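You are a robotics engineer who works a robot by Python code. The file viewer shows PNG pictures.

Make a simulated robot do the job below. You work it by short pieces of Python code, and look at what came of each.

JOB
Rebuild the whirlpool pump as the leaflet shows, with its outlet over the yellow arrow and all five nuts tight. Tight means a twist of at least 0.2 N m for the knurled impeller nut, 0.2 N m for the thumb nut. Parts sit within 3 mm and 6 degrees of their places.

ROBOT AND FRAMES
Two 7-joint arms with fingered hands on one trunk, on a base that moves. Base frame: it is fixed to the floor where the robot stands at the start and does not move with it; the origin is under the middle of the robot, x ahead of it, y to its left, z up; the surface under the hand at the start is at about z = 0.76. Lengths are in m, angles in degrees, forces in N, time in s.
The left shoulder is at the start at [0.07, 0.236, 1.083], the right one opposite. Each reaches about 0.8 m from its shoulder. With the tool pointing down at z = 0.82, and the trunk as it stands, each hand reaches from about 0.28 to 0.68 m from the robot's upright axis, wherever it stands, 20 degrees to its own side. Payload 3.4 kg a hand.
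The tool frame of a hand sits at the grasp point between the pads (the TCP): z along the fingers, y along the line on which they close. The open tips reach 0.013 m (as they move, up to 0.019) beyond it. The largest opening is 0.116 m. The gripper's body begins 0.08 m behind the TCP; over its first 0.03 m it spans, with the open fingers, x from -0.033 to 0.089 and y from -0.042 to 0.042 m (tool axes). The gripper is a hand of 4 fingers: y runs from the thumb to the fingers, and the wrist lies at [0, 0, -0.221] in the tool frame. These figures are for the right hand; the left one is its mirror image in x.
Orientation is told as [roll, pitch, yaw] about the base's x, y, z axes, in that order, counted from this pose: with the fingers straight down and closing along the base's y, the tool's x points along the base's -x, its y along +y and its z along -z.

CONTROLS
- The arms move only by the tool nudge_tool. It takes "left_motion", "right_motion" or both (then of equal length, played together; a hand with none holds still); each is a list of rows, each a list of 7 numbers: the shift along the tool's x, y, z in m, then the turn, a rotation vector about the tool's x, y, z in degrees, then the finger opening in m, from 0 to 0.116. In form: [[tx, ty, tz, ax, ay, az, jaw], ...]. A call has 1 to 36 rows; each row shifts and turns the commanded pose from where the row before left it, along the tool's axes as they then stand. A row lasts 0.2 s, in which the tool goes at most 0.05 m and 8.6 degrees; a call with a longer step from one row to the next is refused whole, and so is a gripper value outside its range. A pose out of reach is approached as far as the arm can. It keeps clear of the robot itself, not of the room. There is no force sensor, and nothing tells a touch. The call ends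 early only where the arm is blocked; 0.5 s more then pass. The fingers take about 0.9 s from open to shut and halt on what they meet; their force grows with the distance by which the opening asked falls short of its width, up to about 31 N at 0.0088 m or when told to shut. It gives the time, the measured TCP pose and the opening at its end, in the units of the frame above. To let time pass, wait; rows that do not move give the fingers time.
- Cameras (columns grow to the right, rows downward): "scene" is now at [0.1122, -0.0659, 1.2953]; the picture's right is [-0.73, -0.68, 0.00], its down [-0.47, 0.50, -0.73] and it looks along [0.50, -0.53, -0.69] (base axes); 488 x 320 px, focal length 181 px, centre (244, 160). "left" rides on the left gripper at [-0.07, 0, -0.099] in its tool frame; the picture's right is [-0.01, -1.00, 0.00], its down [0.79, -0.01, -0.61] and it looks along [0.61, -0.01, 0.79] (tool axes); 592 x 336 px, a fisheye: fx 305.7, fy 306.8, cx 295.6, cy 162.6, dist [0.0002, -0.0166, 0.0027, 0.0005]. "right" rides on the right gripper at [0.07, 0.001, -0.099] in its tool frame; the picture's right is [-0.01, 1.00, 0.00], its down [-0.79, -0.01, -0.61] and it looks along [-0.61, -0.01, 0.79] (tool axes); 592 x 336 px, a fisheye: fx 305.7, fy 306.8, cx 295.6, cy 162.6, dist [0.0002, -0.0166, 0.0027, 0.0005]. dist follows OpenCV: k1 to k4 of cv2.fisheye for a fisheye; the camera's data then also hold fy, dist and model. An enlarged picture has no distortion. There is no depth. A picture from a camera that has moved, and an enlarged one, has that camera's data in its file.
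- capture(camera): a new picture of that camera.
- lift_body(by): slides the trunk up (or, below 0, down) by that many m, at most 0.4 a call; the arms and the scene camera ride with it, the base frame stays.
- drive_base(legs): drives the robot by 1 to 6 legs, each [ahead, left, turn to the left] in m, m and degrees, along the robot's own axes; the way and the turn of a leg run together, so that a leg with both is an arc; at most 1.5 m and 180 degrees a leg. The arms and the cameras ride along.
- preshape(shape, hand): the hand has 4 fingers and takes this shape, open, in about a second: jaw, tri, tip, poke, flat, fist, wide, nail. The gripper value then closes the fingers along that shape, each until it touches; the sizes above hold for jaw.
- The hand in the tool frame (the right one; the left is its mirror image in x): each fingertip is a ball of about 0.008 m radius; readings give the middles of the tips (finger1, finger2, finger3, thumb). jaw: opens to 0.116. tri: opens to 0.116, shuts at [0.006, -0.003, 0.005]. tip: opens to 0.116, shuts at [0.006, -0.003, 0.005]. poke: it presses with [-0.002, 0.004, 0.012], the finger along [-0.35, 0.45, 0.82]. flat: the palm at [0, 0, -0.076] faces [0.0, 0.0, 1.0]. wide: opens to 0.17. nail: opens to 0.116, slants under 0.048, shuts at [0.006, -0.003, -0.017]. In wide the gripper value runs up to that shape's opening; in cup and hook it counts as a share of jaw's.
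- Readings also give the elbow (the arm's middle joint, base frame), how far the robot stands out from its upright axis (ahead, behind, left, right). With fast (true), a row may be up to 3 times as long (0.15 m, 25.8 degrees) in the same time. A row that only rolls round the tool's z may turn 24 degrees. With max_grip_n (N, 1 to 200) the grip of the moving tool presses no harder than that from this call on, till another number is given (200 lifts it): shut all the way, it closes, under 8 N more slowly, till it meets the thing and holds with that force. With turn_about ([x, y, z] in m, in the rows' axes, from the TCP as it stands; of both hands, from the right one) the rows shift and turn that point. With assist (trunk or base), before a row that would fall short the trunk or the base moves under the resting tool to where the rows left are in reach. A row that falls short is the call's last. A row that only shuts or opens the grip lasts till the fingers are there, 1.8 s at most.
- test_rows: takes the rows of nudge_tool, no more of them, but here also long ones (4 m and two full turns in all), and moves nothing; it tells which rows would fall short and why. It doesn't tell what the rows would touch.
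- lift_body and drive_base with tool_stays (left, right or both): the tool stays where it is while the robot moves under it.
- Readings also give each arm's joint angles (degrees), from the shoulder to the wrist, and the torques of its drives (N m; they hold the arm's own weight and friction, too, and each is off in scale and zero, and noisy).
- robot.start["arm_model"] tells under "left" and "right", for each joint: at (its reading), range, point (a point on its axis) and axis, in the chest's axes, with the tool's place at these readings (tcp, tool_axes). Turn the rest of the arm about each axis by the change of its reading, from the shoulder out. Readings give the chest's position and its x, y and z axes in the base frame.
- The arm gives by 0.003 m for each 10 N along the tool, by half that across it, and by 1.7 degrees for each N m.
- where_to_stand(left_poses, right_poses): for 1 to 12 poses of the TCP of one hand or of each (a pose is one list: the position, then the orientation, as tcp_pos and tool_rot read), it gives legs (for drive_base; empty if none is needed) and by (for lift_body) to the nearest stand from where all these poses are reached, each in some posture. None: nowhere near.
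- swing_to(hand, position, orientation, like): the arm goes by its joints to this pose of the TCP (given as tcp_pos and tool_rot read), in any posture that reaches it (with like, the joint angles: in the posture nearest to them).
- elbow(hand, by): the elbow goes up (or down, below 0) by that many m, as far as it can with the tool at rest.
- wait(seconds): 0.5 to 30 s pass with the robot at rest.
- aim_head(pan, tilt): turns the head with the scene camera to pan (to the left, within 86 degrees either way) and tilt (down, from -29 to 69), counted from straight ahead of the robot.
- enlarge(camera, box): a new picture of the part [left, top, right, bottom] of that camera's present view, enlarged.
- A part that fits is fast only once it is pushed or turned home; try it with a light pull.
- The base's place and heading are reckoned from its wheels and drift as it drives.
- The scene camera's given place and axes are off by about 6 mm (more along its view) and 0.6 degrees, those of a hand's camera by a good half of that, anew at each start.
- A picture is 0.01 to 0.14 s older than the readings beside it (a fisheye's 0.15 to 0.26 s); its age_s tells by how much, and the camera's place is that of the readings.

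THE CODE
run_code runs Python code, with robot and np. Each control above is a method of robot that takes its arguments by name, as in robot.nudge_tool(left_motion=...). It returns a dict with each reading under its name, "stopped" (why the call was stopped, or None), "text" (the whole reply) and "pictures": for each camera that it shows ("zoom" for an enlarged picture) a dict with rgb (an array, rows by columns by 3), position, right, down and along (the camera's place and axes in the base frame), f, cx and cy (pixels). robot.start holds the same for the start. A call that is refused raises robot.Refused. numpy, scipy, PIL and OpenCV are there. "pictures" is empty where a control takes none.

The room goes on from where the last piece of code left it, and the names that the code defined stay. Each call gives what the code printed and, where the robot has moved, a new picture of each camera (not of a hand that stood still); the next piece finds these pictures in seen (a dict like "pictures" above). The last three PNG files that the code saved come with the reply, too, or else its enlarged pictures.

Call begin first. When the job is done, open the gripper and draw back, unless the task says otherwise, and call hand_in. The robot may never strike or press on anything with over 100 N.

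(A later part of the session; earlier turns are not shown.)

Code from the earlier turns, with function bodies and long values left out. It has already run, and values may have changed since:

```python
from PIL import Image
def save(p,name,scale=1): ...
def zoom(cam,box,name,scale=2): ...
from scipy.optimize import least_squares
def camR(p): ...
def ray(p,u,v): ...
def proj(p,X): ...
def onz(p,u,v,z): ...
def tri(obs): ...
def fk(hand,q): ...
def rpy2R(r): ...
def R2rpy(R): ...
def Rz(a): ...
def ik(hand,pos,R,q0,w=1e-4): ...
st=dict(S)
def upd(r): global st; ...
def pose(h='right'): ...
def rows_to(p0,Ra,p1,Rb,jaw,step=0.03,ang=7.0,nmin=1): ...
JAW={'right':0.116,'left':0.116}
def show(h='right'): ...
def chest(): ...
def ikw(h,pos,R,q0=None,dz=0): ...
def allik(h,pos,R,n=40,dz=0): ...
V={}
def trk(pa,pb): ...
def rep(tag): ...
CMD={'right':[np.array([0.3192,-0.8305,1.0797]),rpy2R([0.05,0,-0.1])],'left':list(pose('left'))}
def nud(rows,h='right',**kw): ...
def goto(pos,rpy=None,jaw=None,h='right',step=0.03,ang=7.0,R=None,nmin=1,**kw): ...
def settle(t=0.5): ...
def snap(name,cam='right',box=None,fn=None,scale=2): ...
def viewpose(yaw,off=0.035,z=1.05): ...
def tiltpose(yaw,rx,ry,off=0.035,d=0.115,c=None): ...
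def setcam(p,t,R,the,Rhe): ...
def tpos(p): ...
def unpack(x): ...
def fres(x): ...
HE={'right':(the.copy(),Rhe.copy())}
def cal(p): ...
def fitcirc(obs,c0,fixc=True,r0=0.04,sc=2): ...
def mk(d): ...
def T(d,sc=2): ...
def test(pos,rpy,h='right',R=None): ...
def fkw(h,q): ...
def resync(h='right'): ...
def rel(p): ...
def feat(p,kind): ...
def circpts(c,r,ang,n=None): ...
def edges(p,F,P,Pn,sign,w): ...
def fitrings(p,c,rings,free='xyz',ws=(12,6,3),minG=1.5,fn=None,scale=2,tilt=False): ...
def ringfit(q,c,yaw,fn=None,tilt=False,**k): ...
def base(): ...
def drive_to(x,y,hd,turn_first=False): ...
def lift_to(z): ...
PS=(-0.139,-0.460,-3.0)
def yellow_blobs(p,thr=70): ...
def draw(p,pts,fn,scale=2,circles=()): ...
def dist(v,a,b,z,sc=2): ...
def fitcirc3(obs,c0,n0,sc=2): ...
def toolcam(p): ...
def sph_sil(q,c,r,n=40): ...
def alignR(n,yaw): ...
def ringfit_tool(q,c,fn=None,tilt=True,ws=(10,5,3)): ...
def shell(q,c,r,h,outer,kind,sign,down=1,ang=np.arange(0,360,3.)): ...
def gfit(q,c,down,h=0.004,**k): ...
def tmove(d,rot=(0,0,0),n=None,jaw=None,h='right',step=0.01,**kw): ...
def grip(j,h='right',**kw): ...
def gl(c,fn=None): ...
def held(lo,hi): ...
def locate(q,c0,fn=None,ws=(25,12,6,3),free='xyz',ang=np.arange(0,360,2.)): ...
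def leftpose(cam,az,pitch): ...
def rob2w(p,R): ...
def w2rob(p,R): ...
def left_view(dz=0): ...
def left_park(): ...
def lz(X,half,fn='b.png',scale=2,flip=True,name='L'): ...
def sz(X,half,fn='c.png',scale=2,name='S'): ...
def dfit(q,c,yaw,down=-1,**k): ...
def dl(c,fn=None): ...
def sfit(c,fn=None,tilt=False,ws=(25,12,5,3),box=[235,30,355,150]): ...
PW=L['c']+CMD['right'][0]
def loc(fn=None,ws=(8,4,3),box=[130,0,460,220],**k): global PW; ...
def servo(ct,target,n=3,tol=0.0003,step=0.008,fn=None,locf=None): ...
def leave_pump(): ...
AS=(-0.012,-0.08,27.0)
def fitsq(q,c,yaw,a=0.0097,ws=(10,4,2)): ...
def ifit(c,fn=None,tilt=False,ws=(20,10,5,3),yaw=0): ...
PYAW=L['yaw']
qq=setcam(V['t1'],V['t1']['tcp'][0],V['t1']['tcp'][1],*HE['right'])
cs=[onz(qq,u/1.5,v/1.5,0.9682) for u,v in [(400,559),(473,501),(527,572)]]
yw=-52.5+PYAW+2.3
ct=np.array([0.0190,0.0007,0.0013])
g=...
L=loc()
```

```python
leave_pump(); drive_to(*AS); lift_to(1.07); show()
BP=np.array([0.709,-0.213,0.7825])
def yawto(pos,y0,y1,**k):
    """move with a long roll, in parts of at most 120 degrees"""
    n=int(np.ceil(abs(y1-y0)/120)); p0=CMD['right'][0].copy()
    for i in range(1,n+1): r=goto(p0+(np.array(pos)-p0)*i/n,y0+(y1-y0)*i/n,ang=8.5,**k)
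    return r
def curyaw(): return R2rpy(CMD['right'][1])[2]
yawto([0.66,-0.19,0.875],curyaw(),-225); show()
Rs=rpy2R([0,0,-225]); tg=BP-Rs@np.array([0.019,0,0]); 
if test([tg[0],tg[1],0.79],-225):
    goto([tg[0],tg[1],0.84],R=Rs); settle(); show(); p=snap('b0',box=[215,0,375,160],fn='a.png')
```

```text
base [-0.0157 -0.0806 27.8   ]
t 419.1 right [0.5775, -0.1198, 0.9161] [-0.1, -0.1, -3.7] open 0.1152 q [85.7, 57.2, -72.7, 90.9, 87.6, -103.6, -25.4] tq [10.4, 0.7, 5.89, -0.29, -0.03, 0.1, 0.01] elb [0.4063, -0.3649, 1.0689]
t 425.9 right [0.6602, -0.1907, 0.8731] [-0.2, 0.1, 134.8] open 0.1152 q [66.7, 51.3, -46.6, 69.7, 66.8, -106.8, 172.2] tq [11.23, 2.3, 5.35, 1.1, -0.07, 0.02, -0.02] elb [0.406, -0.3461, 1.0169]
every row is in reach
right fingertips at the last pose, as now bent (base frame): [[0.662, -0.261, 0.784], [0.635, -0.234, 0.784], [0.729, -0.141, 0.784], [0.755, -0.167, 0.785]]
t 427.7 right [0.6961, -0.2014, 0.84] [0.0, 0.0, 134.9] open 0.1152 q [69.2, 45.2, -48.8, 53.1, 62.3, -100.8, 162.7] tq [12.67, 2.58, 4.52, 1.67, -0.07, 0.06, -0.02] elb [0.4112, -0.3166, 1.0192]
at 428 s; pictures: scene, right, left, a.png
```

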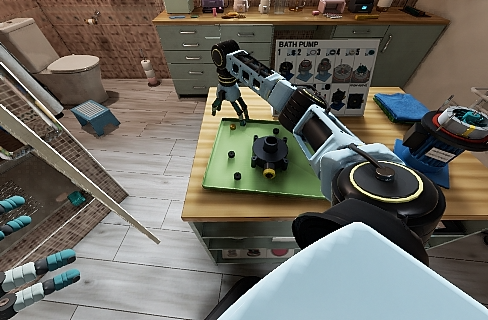

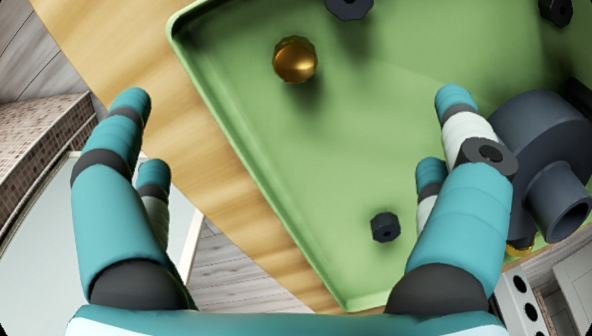

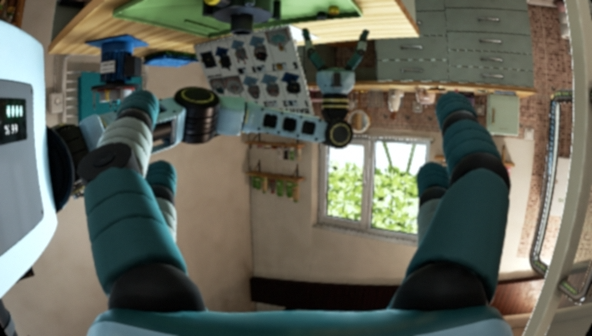

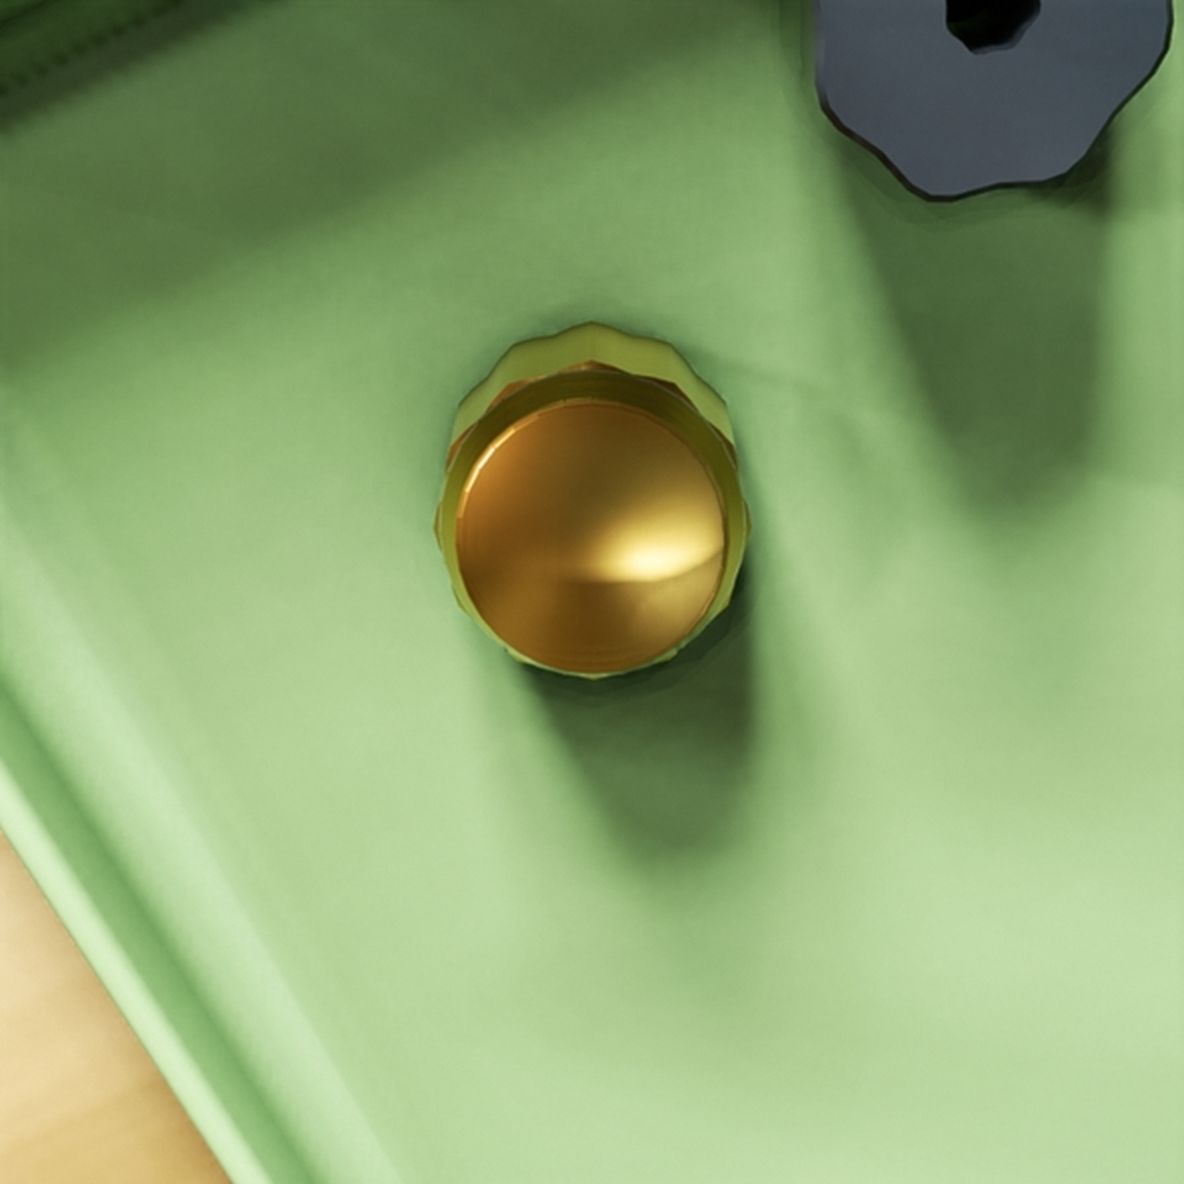

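```python
def bfit(c,fn=None,free='xyz',r=None,ws=(25,12,5,3),box=[235,20,355,140],name='bp',tilt=False):
    p=snap(name,box=box); q=toolcam(p)
    g=fitrings(q,c,[(r or RB,0,np.arange(0,360,4.),'red',-1)],ws=ws,minG=1.5,free=free,fn=fn,tilt=tilt); print(g['c'],g['tilt'],round(g['dr'],5),g['n'],round(g['med'],2),st['right_opening']); return g
RB=0.0111
g0=bfit([0.019,0,0.0575],'a.png',box=[235,0,355,120]); w0=CMD['right'][0]+pose()[1]@g0['c']; print(w0)
Rs=rpy2R([0,0,-210]); tg=w0-Rs@np.array([0.019,0,0])
goto([tg[0],tg[1],0.805],R=Rs,jaw=0.036,step=0.012); settle(); g=bfit([0.019,0,0.0225],'b.png'); print(CMD['right'][0]+pose()[1]@g['c']); show()
```

```text
[0.0198 0.0012 0.0524] [0. 0.] 0.0 50 1.11 0.1152
[ 0.7087 -0.2144  0.7876]
[ 0.0204 -0.0008  0.0176] [0. 0.] 0.0 45 1.02 0.0354
[ 0.7103 -0.2144  0.7874]
t 429.5 right [0.6942, -0.2054, 0.8038] [0.1, -0.1, 150.0] open 0.0354 q [65.2, 46.0, -49.6, 53.6, 63.2, -96.7, 147.7] tq [12.49, 3.17, 4.32, 1.37, -0.02, 0.05, -0.02] elb [0.4123, -0.3233, 1.0048]
at 430 s; pictures: scene, right, a.png, b.png
```

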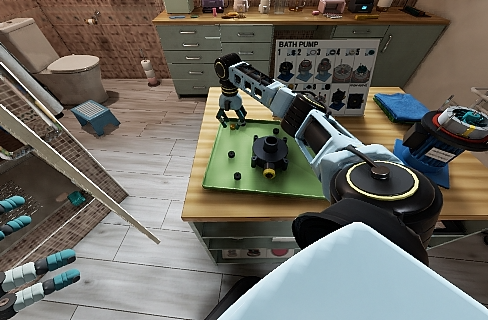

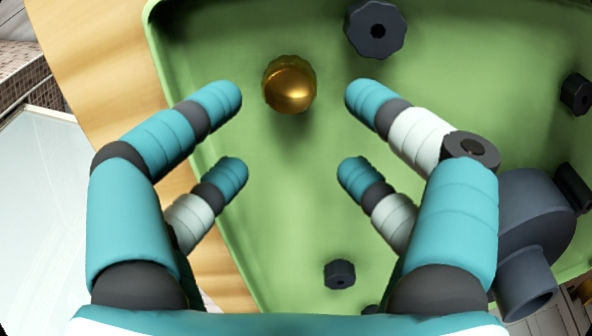

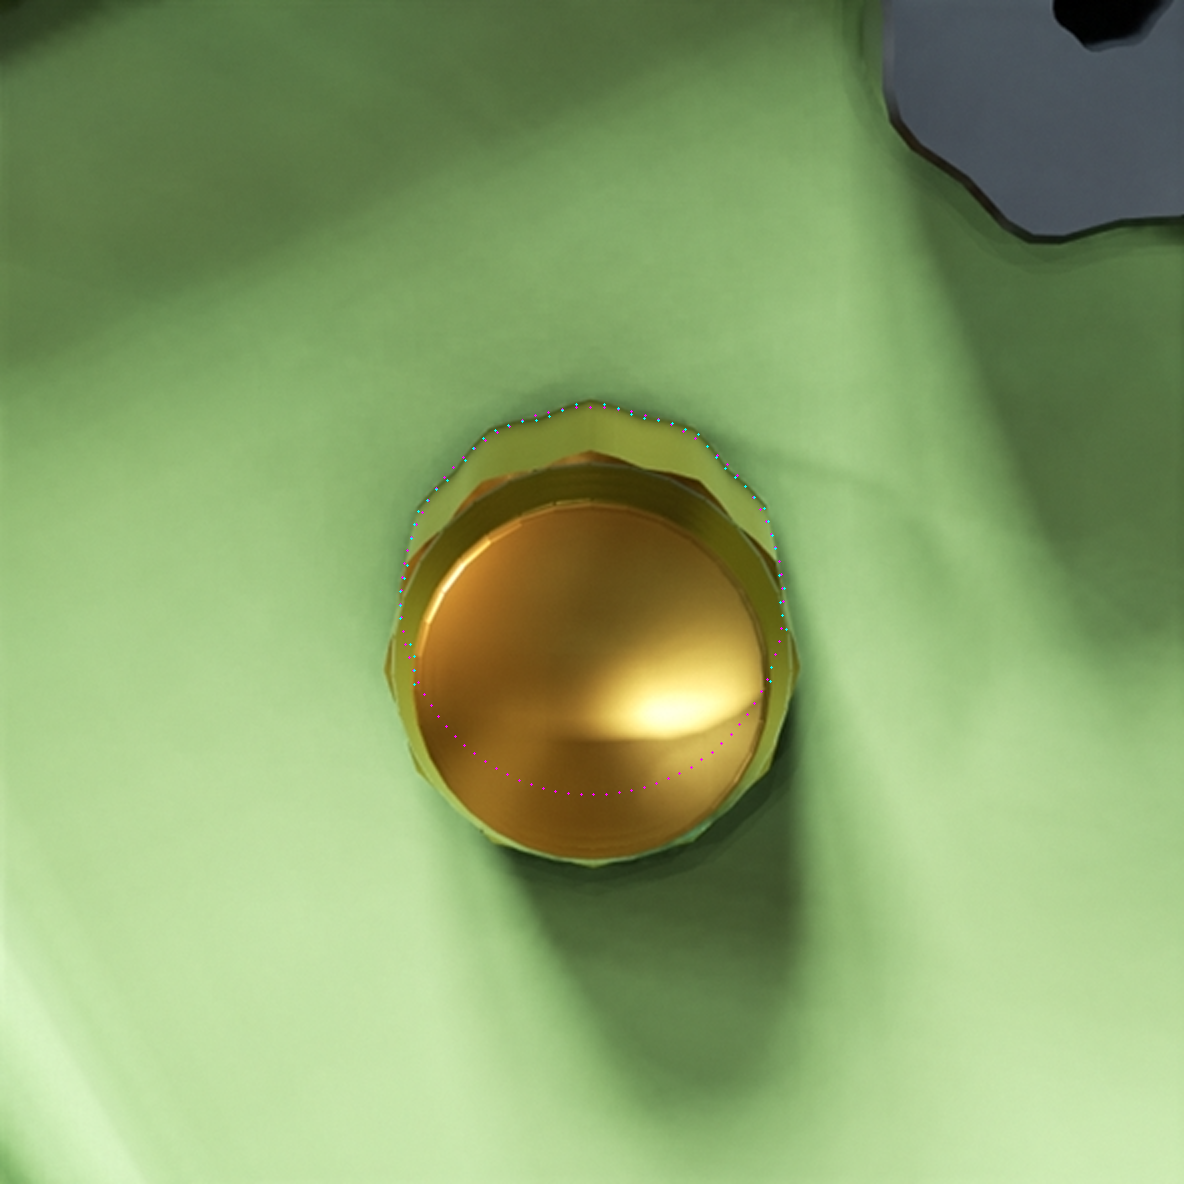

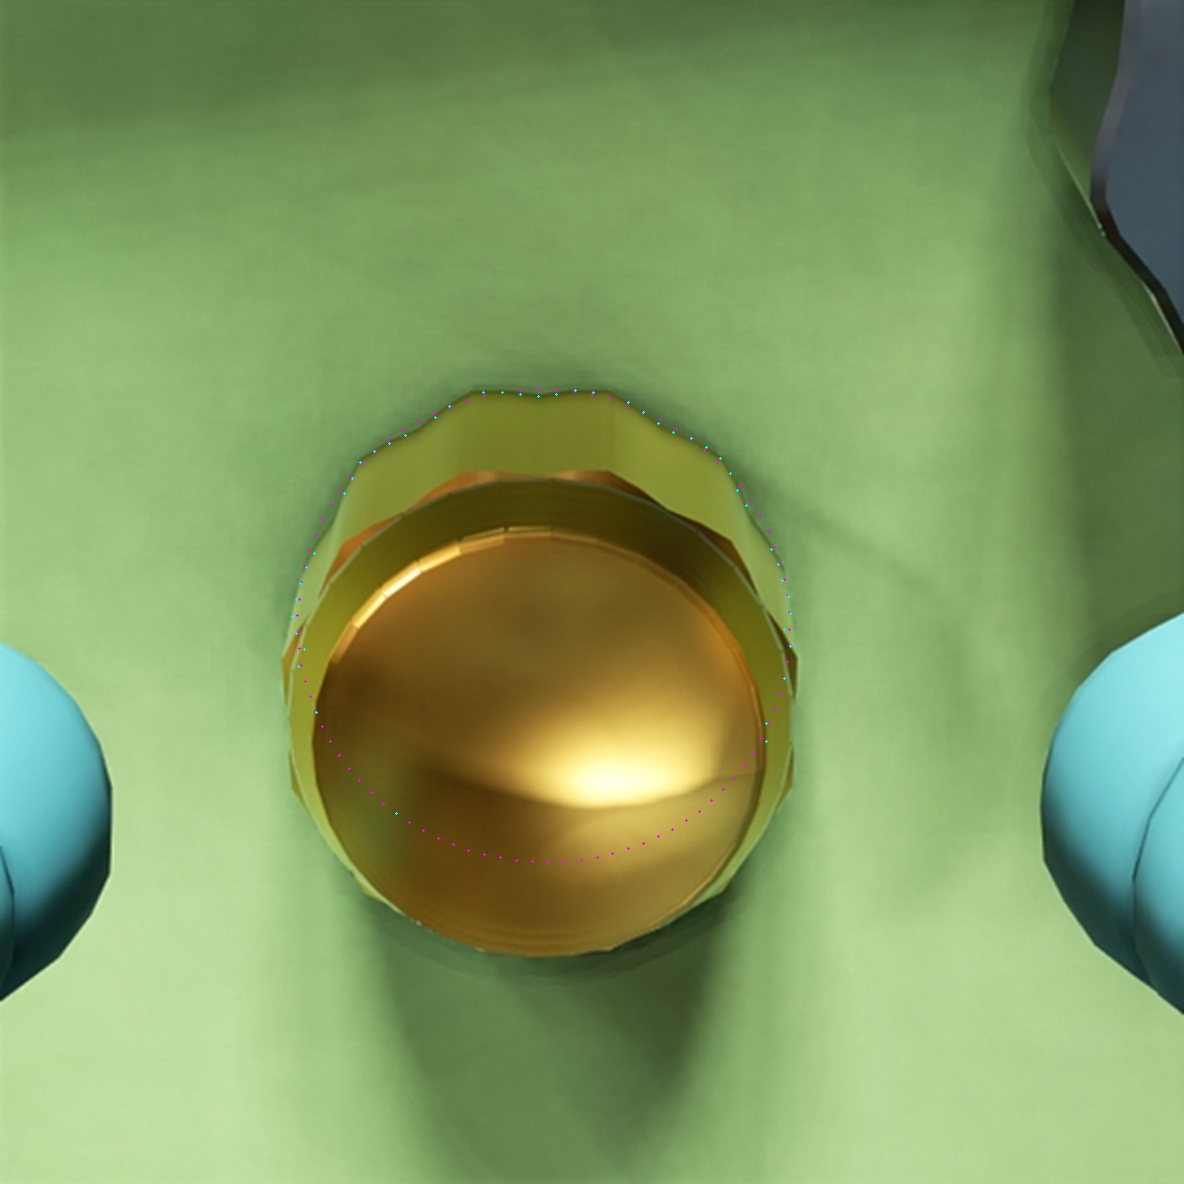

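```python
def ptsfit(q,pts,r,c0,sc=2,z=None):
    def f(x):
        zz=x[2] if z is None else z; rr=r if z is None else x[2]
        return [np.linalg.norm(onz(q,u/sc,v/sc,zz)[:2]-x[:2])-rr for u,v in pts]
    s=least_squares(f,[c0[0],c0[1],c0[2] if z is None else r],x_scale=1e-3); return s.x,round(np.abs(s.fun).max(),5)
q=toolcam(V['bp']); top=[(313,745),(766,745),(540,528),(545,957),(380,596),(700,590)]
for z in (0.021,0.0225,0.024):
    x,e=ptsfit(q,top,0.011,[0.019,0],z=z); print(z,x,e)
    for dz in (0.015,0.017,0.019): print('   bottom',dz,[round(np.linalg.norm(onz(q,u/2,v/2,z+dz)[:2]-x[:2]),4) for u,v in [(474,391),(608,391),(361,461),(723,461)]],round(np.linalg.norm(onz(q,474/2,391/2,z+dz)-onz(q,608/2,391/2,z+dz))/(2*np.sin(np.radians(15))),4))
    for dz in (0.003,0.004,0.005): print('   rib top',dz,[round(np.linalg.norm(onz(q,u/2,v/2,z+dz)[:2]-x[:2]),4) for u,v in [(467,471),(611,470),(282,665),(797,660),(291,790),(793,785)]])
qa=cal(V['b0']); qb=cal(V['bp'])
ca=ptsfit(qa,[(456,540),(727,540),(592,399),(592,675)],0.011,[0.709,-0.214],z=0.7825); cb=ptsfit(qb,top,0.011,[0.709,-0.214],z=0.7825); print(ca,cb)
```

```text
0.021 [ 0.0132 -0.0011  0.0109] 0.00016
   bottom 0.015 [np.float64(0.0128), np.float64(0.0128), np.float64(0.0128), np.float64(0.0126)] 0.0128
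   bottom 0.017 [np.float64(0.0122), np.float64(0.0121), np.float64(0.0125), np.float64(0.0122)] 0.013
   bottom 0.019 [np.float64(0.0117), np.float64(0.0115), np.float64(0.0122), np.float64(0.0118)] 0.0132
   rib top 0.003 [np.float64(0.013), np.float64(0.013), np.float64(0.0129), np.float64(0.0127), np.float64(0.0129), np.float64(0.0127)]
   rib top 0.004 [np.float64(0.0126), np.float64(0.0127), np.float64(0.0129), np.float64(0.0127), np.float64(0.0131), np.float64(0.0129)]
   rib top 0.005 [np.float64(0.0123), np.float64(0.0123), np.float64(0.0129), np.float64(0.0127), np.float64(0.0134), np.float64(0.0131)]
0.0225 [ 0.0126 -0.0012  0.011 ] 0.00017
   bottom 0.015 [np.float64(0.013), np.float64(0.013), np.float64(0.013), np.float64(0.0128)] 0.0129
   bottom 0.017 [np.float64(0.0125), np.float64(0.0124), np.float64(0.0127), np.float64(0.0124)] 0.0131
   bottom 0.019 [np.float64(0.0119), np.float64(0.0118), np.float64(0.0124), np.float64(0.012)] 0.0133
   rib top 0.003 [np.float64(0.0131), np.float64(0.0132), np.float64(0.013), np.float64(0.0129), np.float64(0.0131), np.float64(0.0128)]
   rib top 0.004 [np.float64(0.0128), np.float64(0.0128), np.float64(0.013), np.float64(0.0128), np.float64(0.0133), np.float64(0.013)]
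   rib top 0.005 [np.float64(0.0125), np.float64(0.0125), np.float64(0.0131), np.float64(0.0128), np.float64(0.0136), np.float64(0.0132)]
0.024 [ 0.0119 -0.0012  0.0111] 0.00017
   bottom 0.015 [np.float64(0.0133), np.float64(0.0132), np.float64(0.0132), np.float64(0.013)] 0.0131
   bottom 0.017 [np.float64(0.0127), np.float64(0.0126), np.float64(0.0129), np.float64(0.0126)] 0.0133
   bottom 0.019 [np.float64(0.0121), np.float64(0.012), np.float64(0.0125), np.float64(0.0122)] 0.0134
   rib top 0.003 [np.float64(0.0133), np.float64(0.0134), np.float64(0.0132), np.float64(0.013), np.float64(0.0132), np.float64(0.013)]
   rib top 0.004 [np.float64(0.013), np.float64(0.013), np.float64(0.0132), np.float64(0.013), np.float64(0.0134), np.float64(0.0132)]
   rib top 0.005 [np.float64(0.0127), np.float64(0.0127), np.float64(0.0132), np.float64(0.013), np.float64(0.0137), np.float64(0.0134)]
(array([ 0.7044, -0.2104,  0.0109]), np.float64(0.00013)) (array([ 0.7045, -0.2105,  0.011 ]), np.float64(0.00016))
at 430 s; pictures: none, as the robot has not moved
```

```python
def bfit(c,fn=None,free='xyz',ws=(8,5,3),box=[235,30,355,150],name='bp',tilt=False):
    p=snap(name,box=box); q=toolcam(p)
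    g=fitrings(q,c,[(0.011,0,np.arange(0,360,4.),'red',-1)],ws=ws,minG=1.5,free=free,fn=fn,tilt=tilt); print(g['c'],g['tilt'],g['n'],round(g['med'],2),st['right_opening']); return g
tmove([-0.0064,-0.0012,0.008],step=0.004); tmove([0,0,0.012],step=0.004); settle(); g=bfit([0.019,0,0.0025],'a.png',ws=(16,8,3))
def touchdown(n=6,dz=0.001):
    f0=np.array(st['right_fingertips']); t0=st['right_joint torques'][0]
    for i in range(n):
        tmove([0,0,dz]); settle(); ch=np.abs(np.array(st['right_fingertips'])-f0).max()>1e-6
        print('  ',i,ch,st['right_joint torques'][:4])
        if ch: return i+1
    return n
```

```text
[ 0.0198 -0.0012  0.0022] [0. 0.] 79 0.57 0.0354
at 432 s; pictures: scene, right, a.png
```

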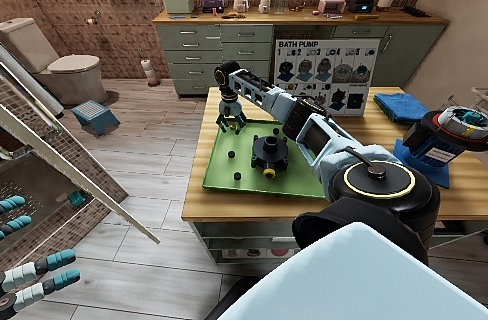

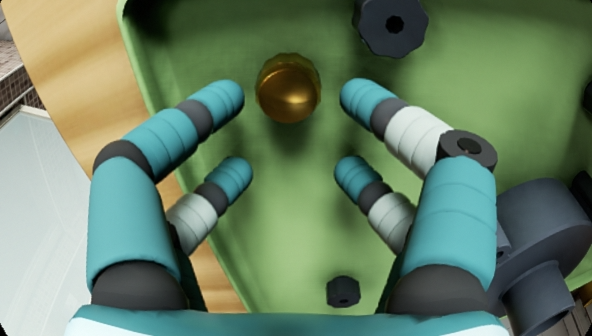

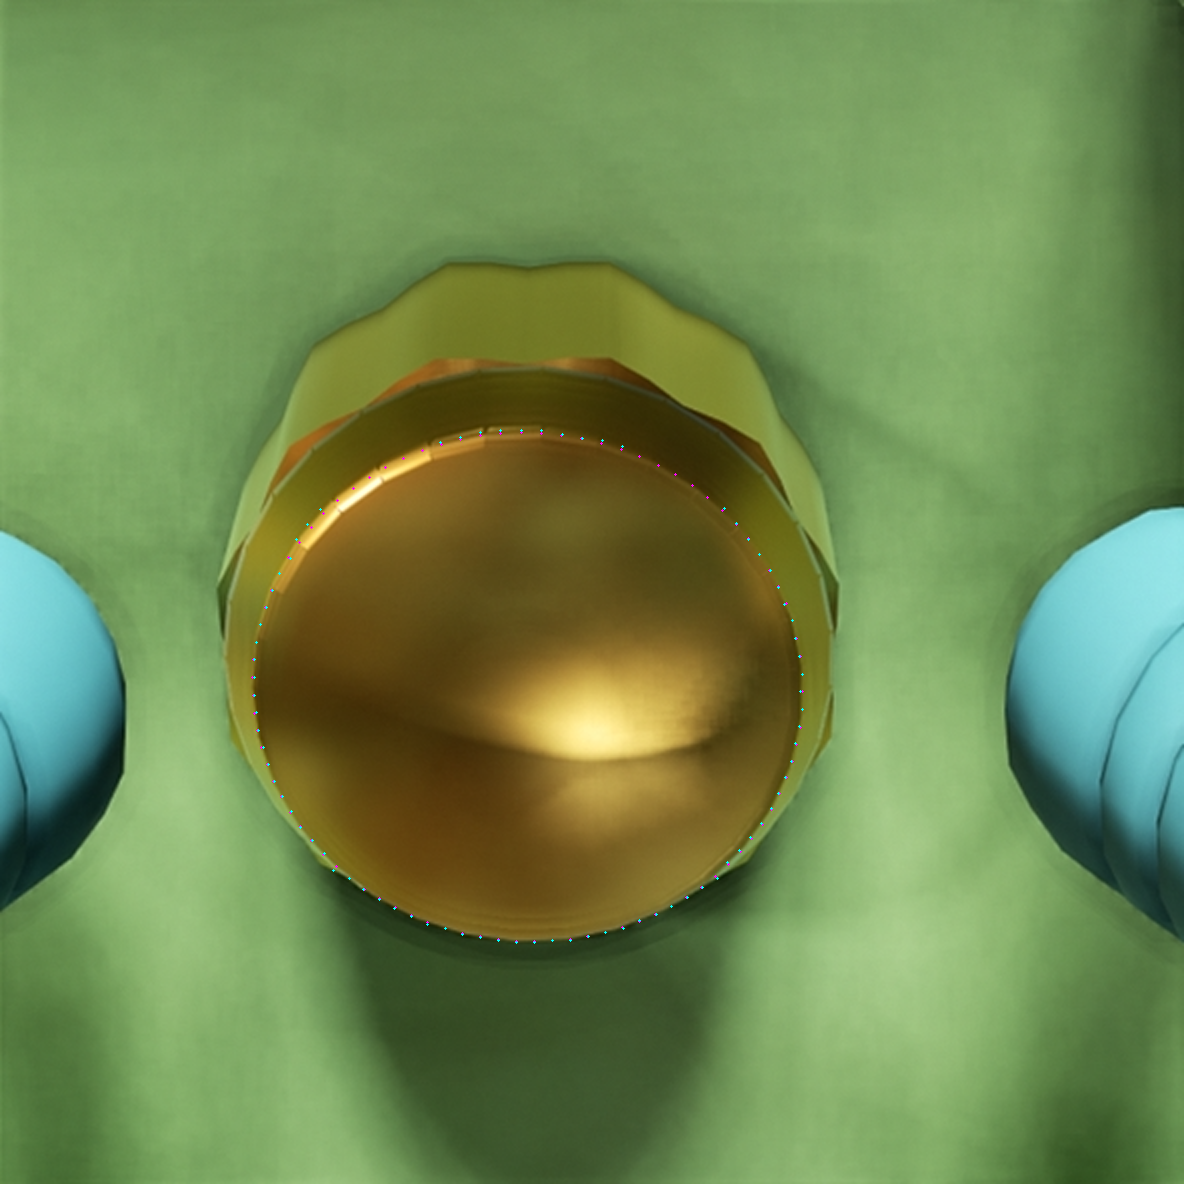

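```python
tmove([0.0007,-0.0013,0.0015],n=2); settle(); g=bfit([0.019,0,0.0007],ws=(16,8,3))
k=touchdown(4); g=bfit([0.019,0,0.0007-0.001*k],ws=(16,8,3))
grip(0.014,max_grip_n=7); g=bfit(g['c'],ws=(16,8,3))
tmove([0,0,-0.012],step=0.004); settle(); g=bfit(g['c']); settle(2); g=bfit(g['c'],'a.png')
```

```text
[0.0191 0.0002 0.0003] [0. 0.] 83 0.6 0.0354
   0 False [12.15, 3.63, 4.72, 1.29]
   1 False [12.25, 3.31, 4.44, 1.3]
   2 False [12.35, 3.53, 4.59, 1.32]
   3 False [11.27, 3.56, 3.97, 0.98]
[ 0.0185  0.0005 -0.0028] [0. 0.] 79 0.47 0.0355
opening 0.0218 [[0.0188, 0.0194, 0.0044], [-0.0188, 0.0079, 0.0009], [-0.0193, -0.0083, 0.0014], [0.0187, -0.0178, 0.0044]]
[ 0.0186  0.0002 -0.0035] [0. 0.] 76 0.41 0.0218
[ 0.0185  0.     -0.0031] [0. 0.] 67 0.31 0.0217
[ 0.0184  0.     -0.003 ] [0. 0.] 68 0.27 0.0217
at 443 s; pictures: scene, right, a.png
```

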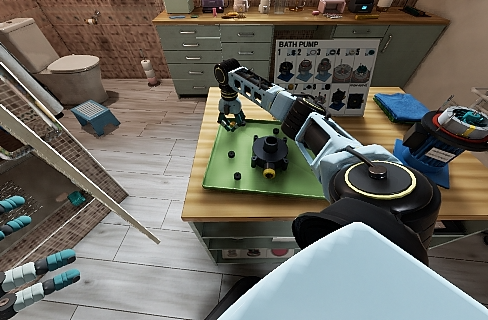

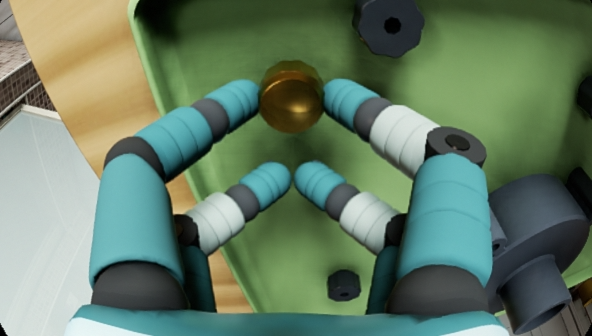

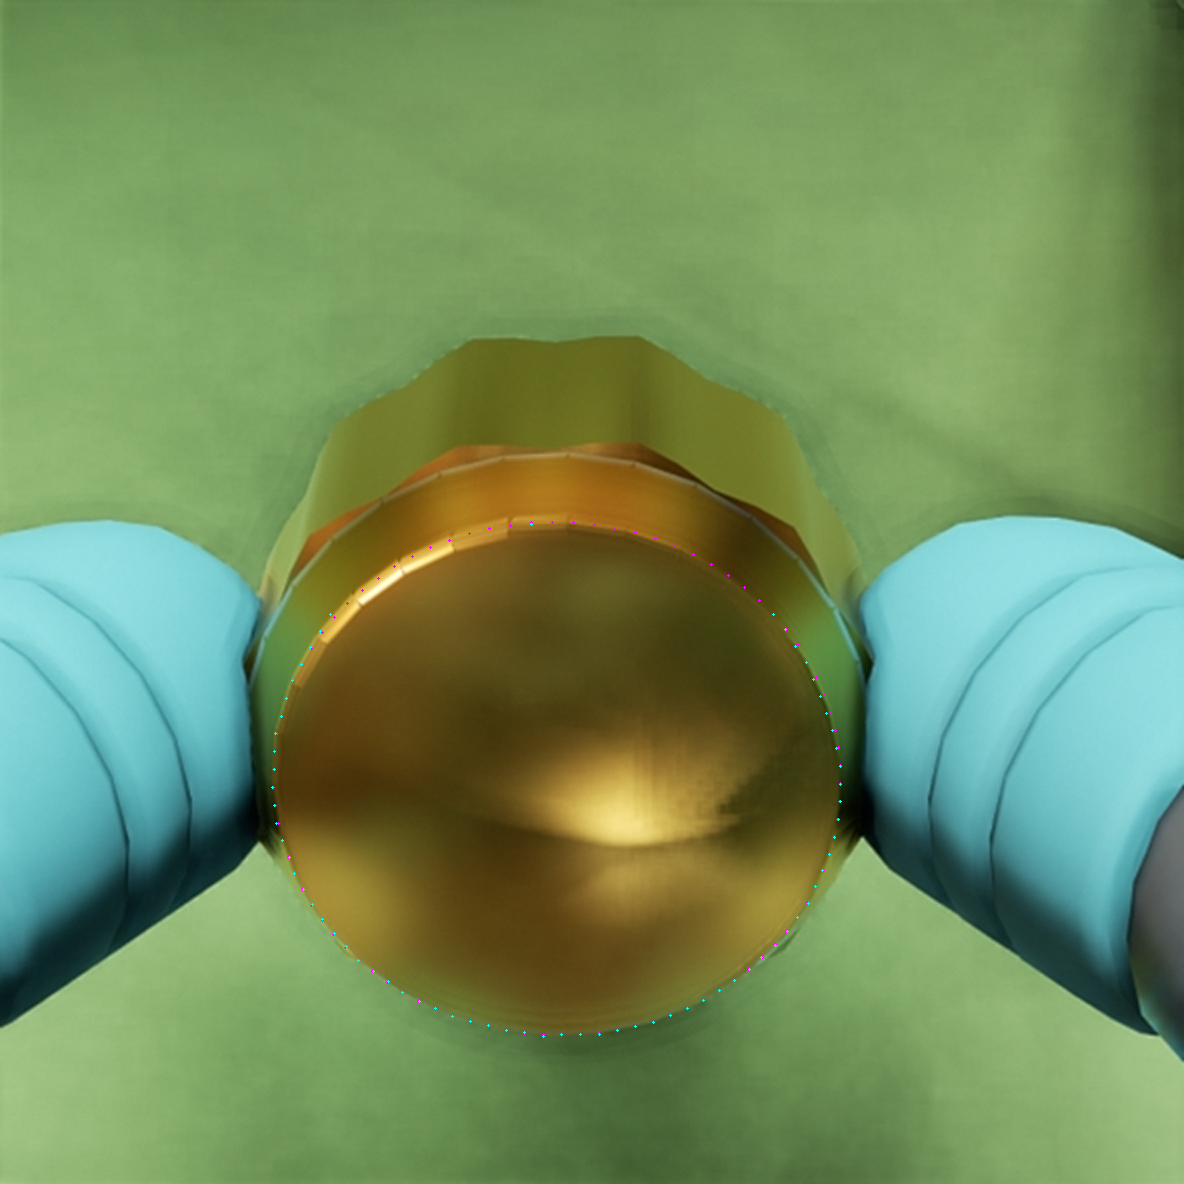

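```python
tmove([0,0,-0.05],step=0.01); held(0.019,0.024)
yawto([0.62,-0.22,0.895],-210,30,step=0.015); held(0.019,0.024); show()
lift_to(1.24); drive_to(*PS); held(0.019,0.024); show()
Rp=rpy2R([0,0,11]); tg=PW-Rp@np.array([0.0184,0,0])
goto([tg[0],tg[1],1.03],R=Rp,step=0.015); left_view(); g=bfit(g['c'],'c.png')
L=loc(ws=(25,12,6,3)); print(L,PW); PYAW=L['yaw']
ct=np.array([0.0184,0,-0.003])
e=servo(ct,[0,0,0.0585+0.015+0.003],fn='a.png'); lz(PW+[0,0,0.062],0.035,'b.png'); show()
```

```text
t 451.0 right [0.6189, -0.2215, 0.8947] [0.0, -0.1, 29.9] open 0.0209 q [70.6, 65.6, -56.4, 84.7, 80.2, -104.6, -76.5] tq [10.33, 2.78, 6.02, -0.1, -0.01, -0.07, -0.03] elb [0.3851, -0.4046, 1.0416]
base [-0.1429 -0.4582 -3.1   ]
t 458.2 right [0.3318, -0.9071, 1.0608] [0.0, -0.1, -1.0] open 0.0207 q [73.0, 65.8, -58.9, 84.4, 81.2, -104.4, -76.5] tq [10.04, 2.57, 6.25, 0.09, 0.0, -0.02, 0.0] elb [0.0341, -0.9422, 1.2118]
[ 0.0183  0.0002 -0.0025] [0. 0.] 69 0.48 0.0207
{'c': array([-0.0153,  0.0008, -0.1074]), 'tilt': array([0., 0.]), 'dr': 0.0, 'n': 118, 'med': 0.25274166622860916, 'dr_arrow': np.float64(-0.00107), 'yaw': np.float64(1.53)} [ 0.3284 -0.8132  0.9226]
  err [-2.75 -4.22 33.87] n 118 0.25
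  err [-0.77  1.02  0.42] n 106 0.25
  err [0.52 0.01 0.32] n 103 0.26
  err [-0.45 -0.17 -0.82] n 104 0.28
t 468.2 right [0.3476, -0.8122, 0.9952] [0.0, -0.1, 10.7] open 0.0207 q [66.3, 57.8, -61.6, 92.0, 77.5, -98.0, -73.6] tq [11.18, 2.81, 6.24, 0.14, -0.04, 0.0, 0.03] elb [0.0606, -0.9231, 1.1814]
at 468 s; pictures: scene, right, left, c.png, a.png, b.png
```

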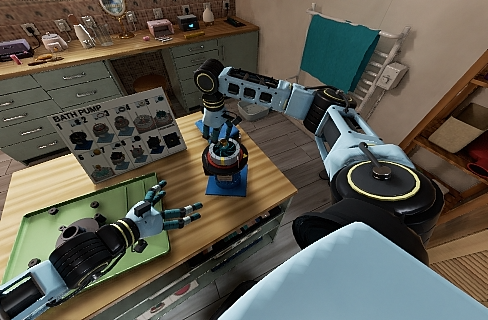

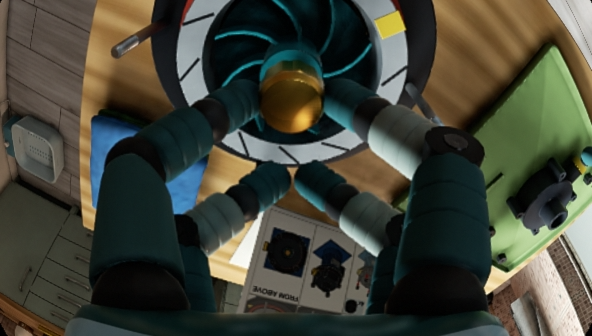

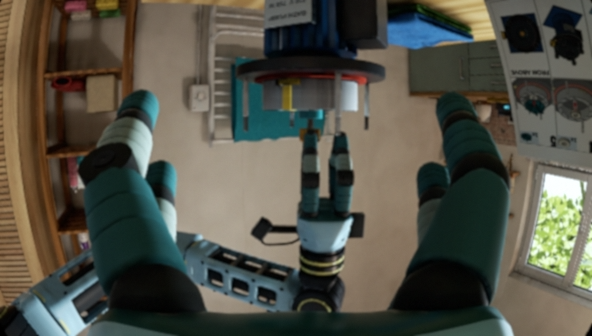

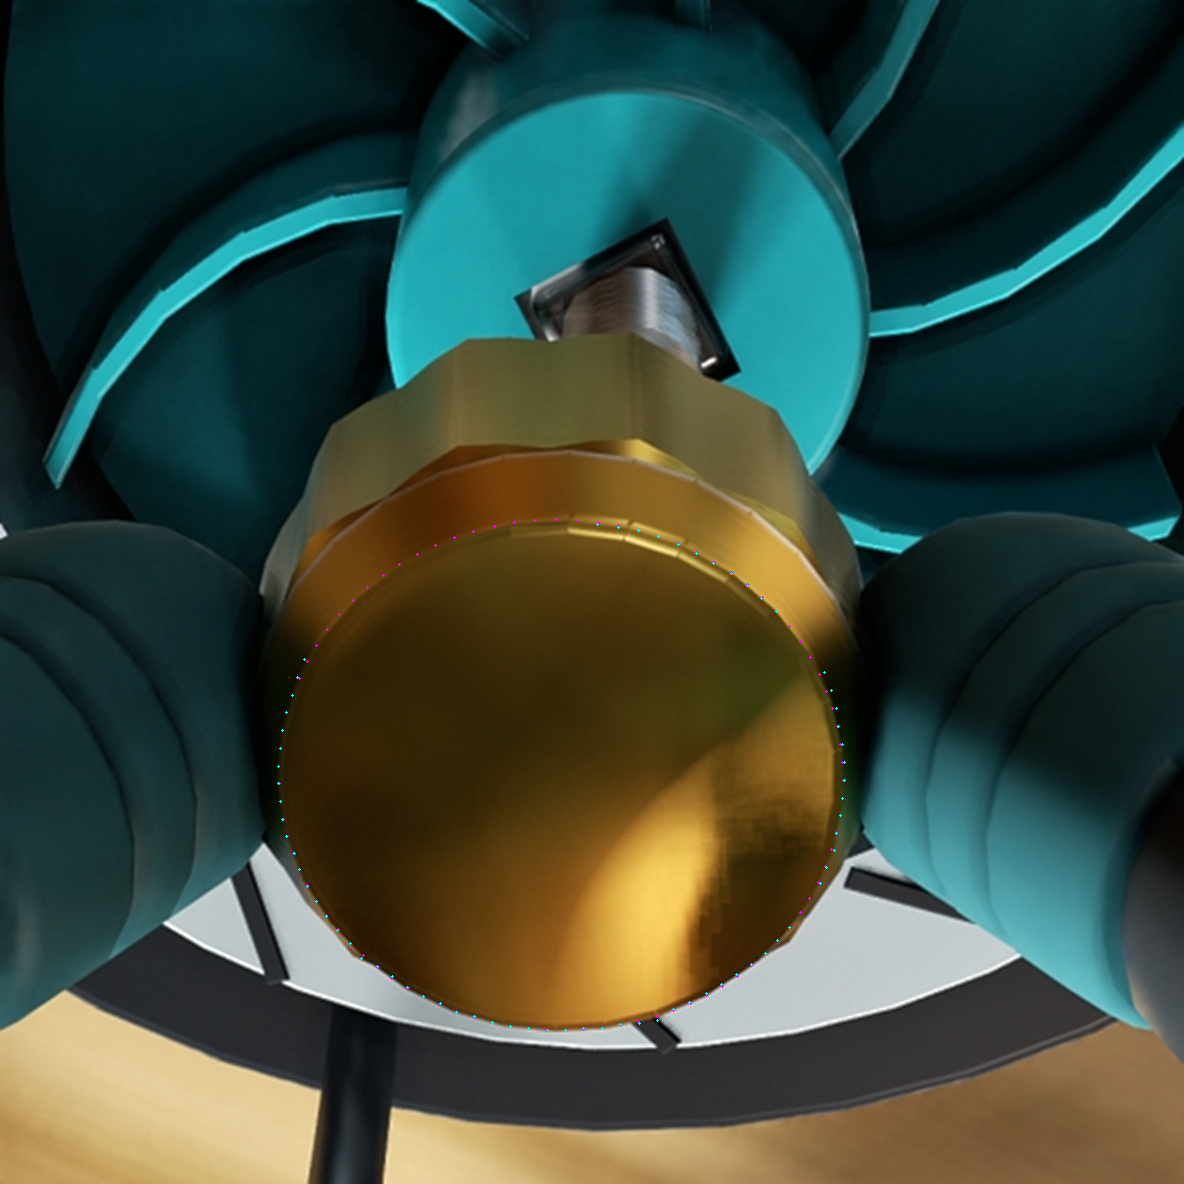

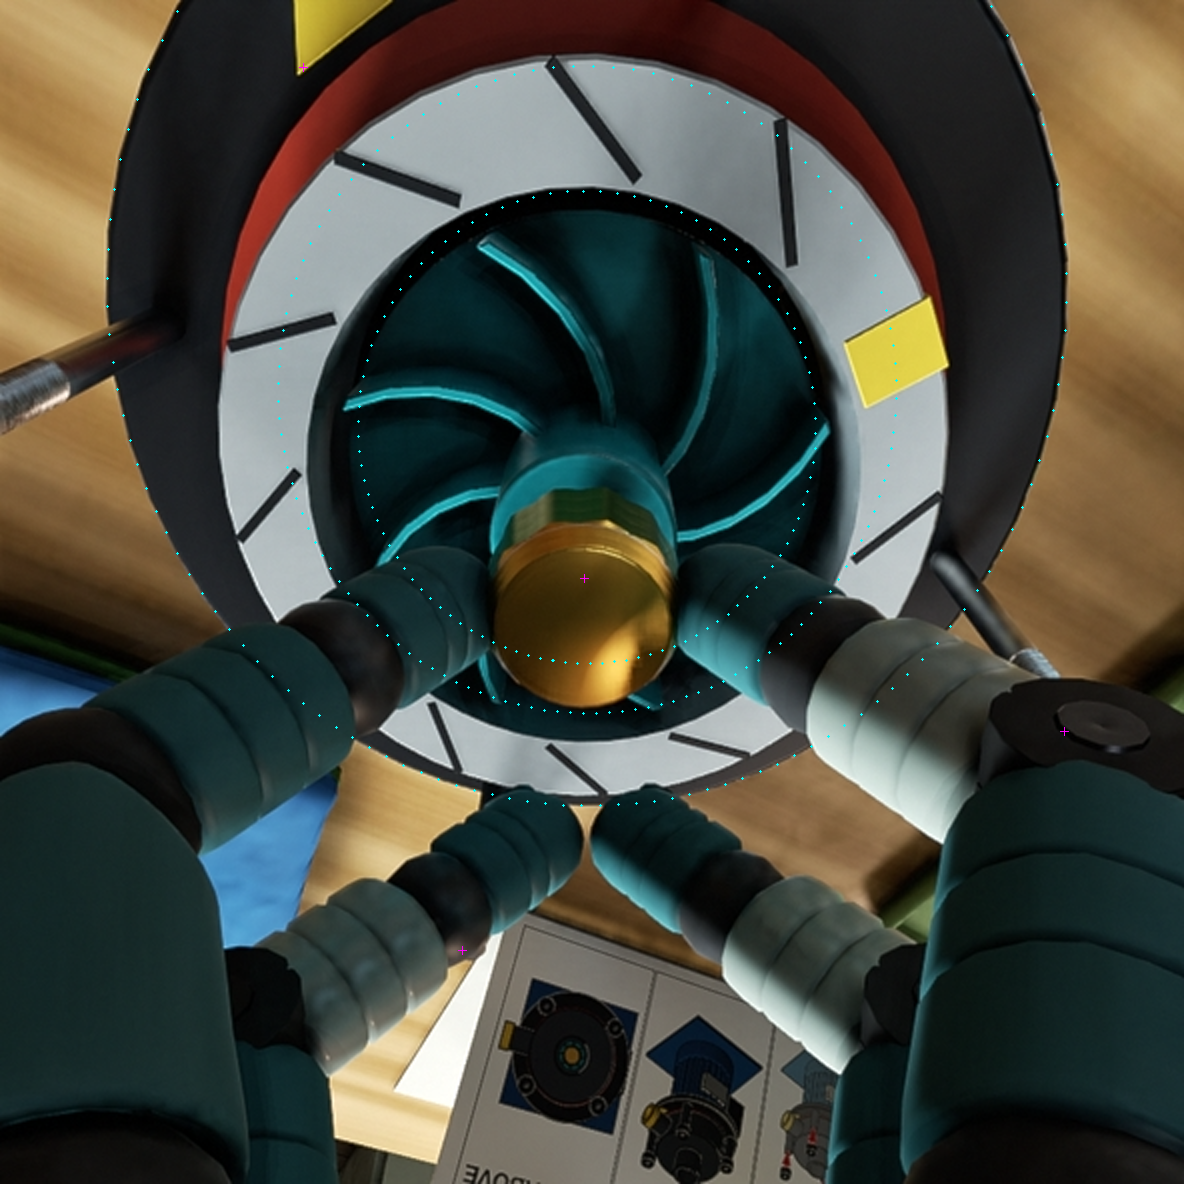

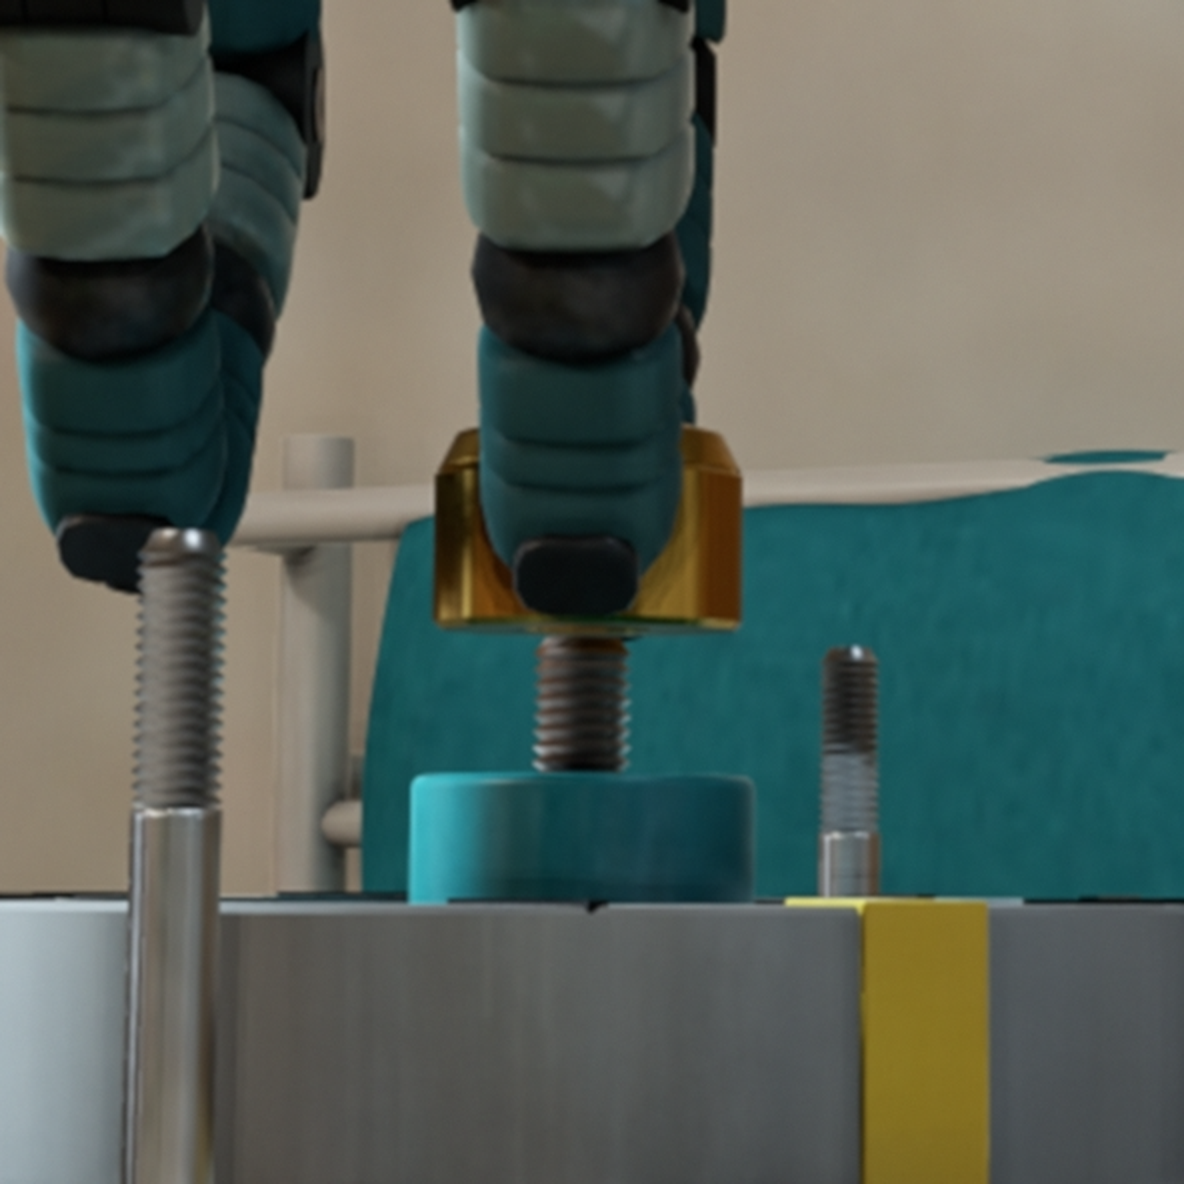

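```python
def twist(ang,ct,dz=0.,jaw=None,per=8.0,**kw):
    """turn clockwise (seen from above) by ang about the vertical through tool point ct, sinking by dz"""
    p,R=CMD['right']; ct=np.array([ct[0],ct[1],0.]); A=p+R@ct; n=int(np.ceil(abs(ang)/per)); rows=[]; jaw=JAW['right'] if jaw is None else jaw
    pp,Rp=p,R
    for i in range(1,n+1):
        Rn=Rz(-ang*i/n)@R; pn=A-[0,0,dz*i/n]-Rn@ct
        rows+=rows_to(pp,Rp,pn,Rn,jaw,0.05,8.6); pp,Rp=pn,Rn
    return nud(rows,**kw)
def q7(): return st['right_joint angles'][6]
def crop(p,half=200): return p['rgb'][::-1,::-1]
goto(CMD['right'][0]+[0,0,0.003]); twist(-84,ct); settle(); show()
HB=0.0169
e=servo(ct,[0,0,0.0585+HB+0.002],tol=0.00025,n=4,fn='a.png')
ims=[crop(lz(PW+[0,0,0.062],0.025,None))]
for i in range(3):
    goto(CMD['right'][0]+[0,0,-0.0015],step=0.001); settle(); e=servo(ct,[0,0,0.0585+HB],n=0); g=bfit(g['c']); print(st['right_joint torques']); ims.append(crop(lz(PW+[0,0,0.062],0.025,None)))
Image.fromarray(np.vstack([np.hstack(ims[:2]),np.hstack(ims[2:])])).save('b.png')
```

```text
t 472.2 right [0.3276, -0.7979, 0.9975] [0.1, -0.2, 94.9] open 0.0207 q [67.6, 60.8, -64.3, 98.3, 80.2, -97.2, -153.4] tq [10.67, 2.18, 6.42, -0.01, -0.06, 0.07, 0.01] elb [0.0525, -0.9305, 1.1899]
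  err [-0.59 -1.38  1.54] n 110 0.25
  err [0.35 0.88 0.34] n 111 0.26
  err [ 0.08 -0.02 -0.69] n 106 0.26
  err [ 0.18 -0.22  0.24] n 106 0.25
[ 0.0185  0.0002 -0.0029] [0. 0.] 61 0.46 0.0207
[10.44, 2.81, 6.61, 0.28, -0.03, -0.02, -0.01]
  err [ 0.12 -0.52 -0.83] n 102 0.25
[ 0.0185  0.0002 -0.003 ] [0. 0.] 63 0.55 0.0207
[10.41, 2.53, 6.51, 0.23, -0.06, 0.08, -0.02]
  err [-0.21  0.44 -2.65] n 100 0.23
[ 0.0186  0.0002 -0.0031] [0. 0.] 61 0.58 0.0207
[10.49, 2.85, 6.46, 0.0, -0.08, 0.04, -0.02]
at 478 s; pictures: scene, right, a.png, b.png
```

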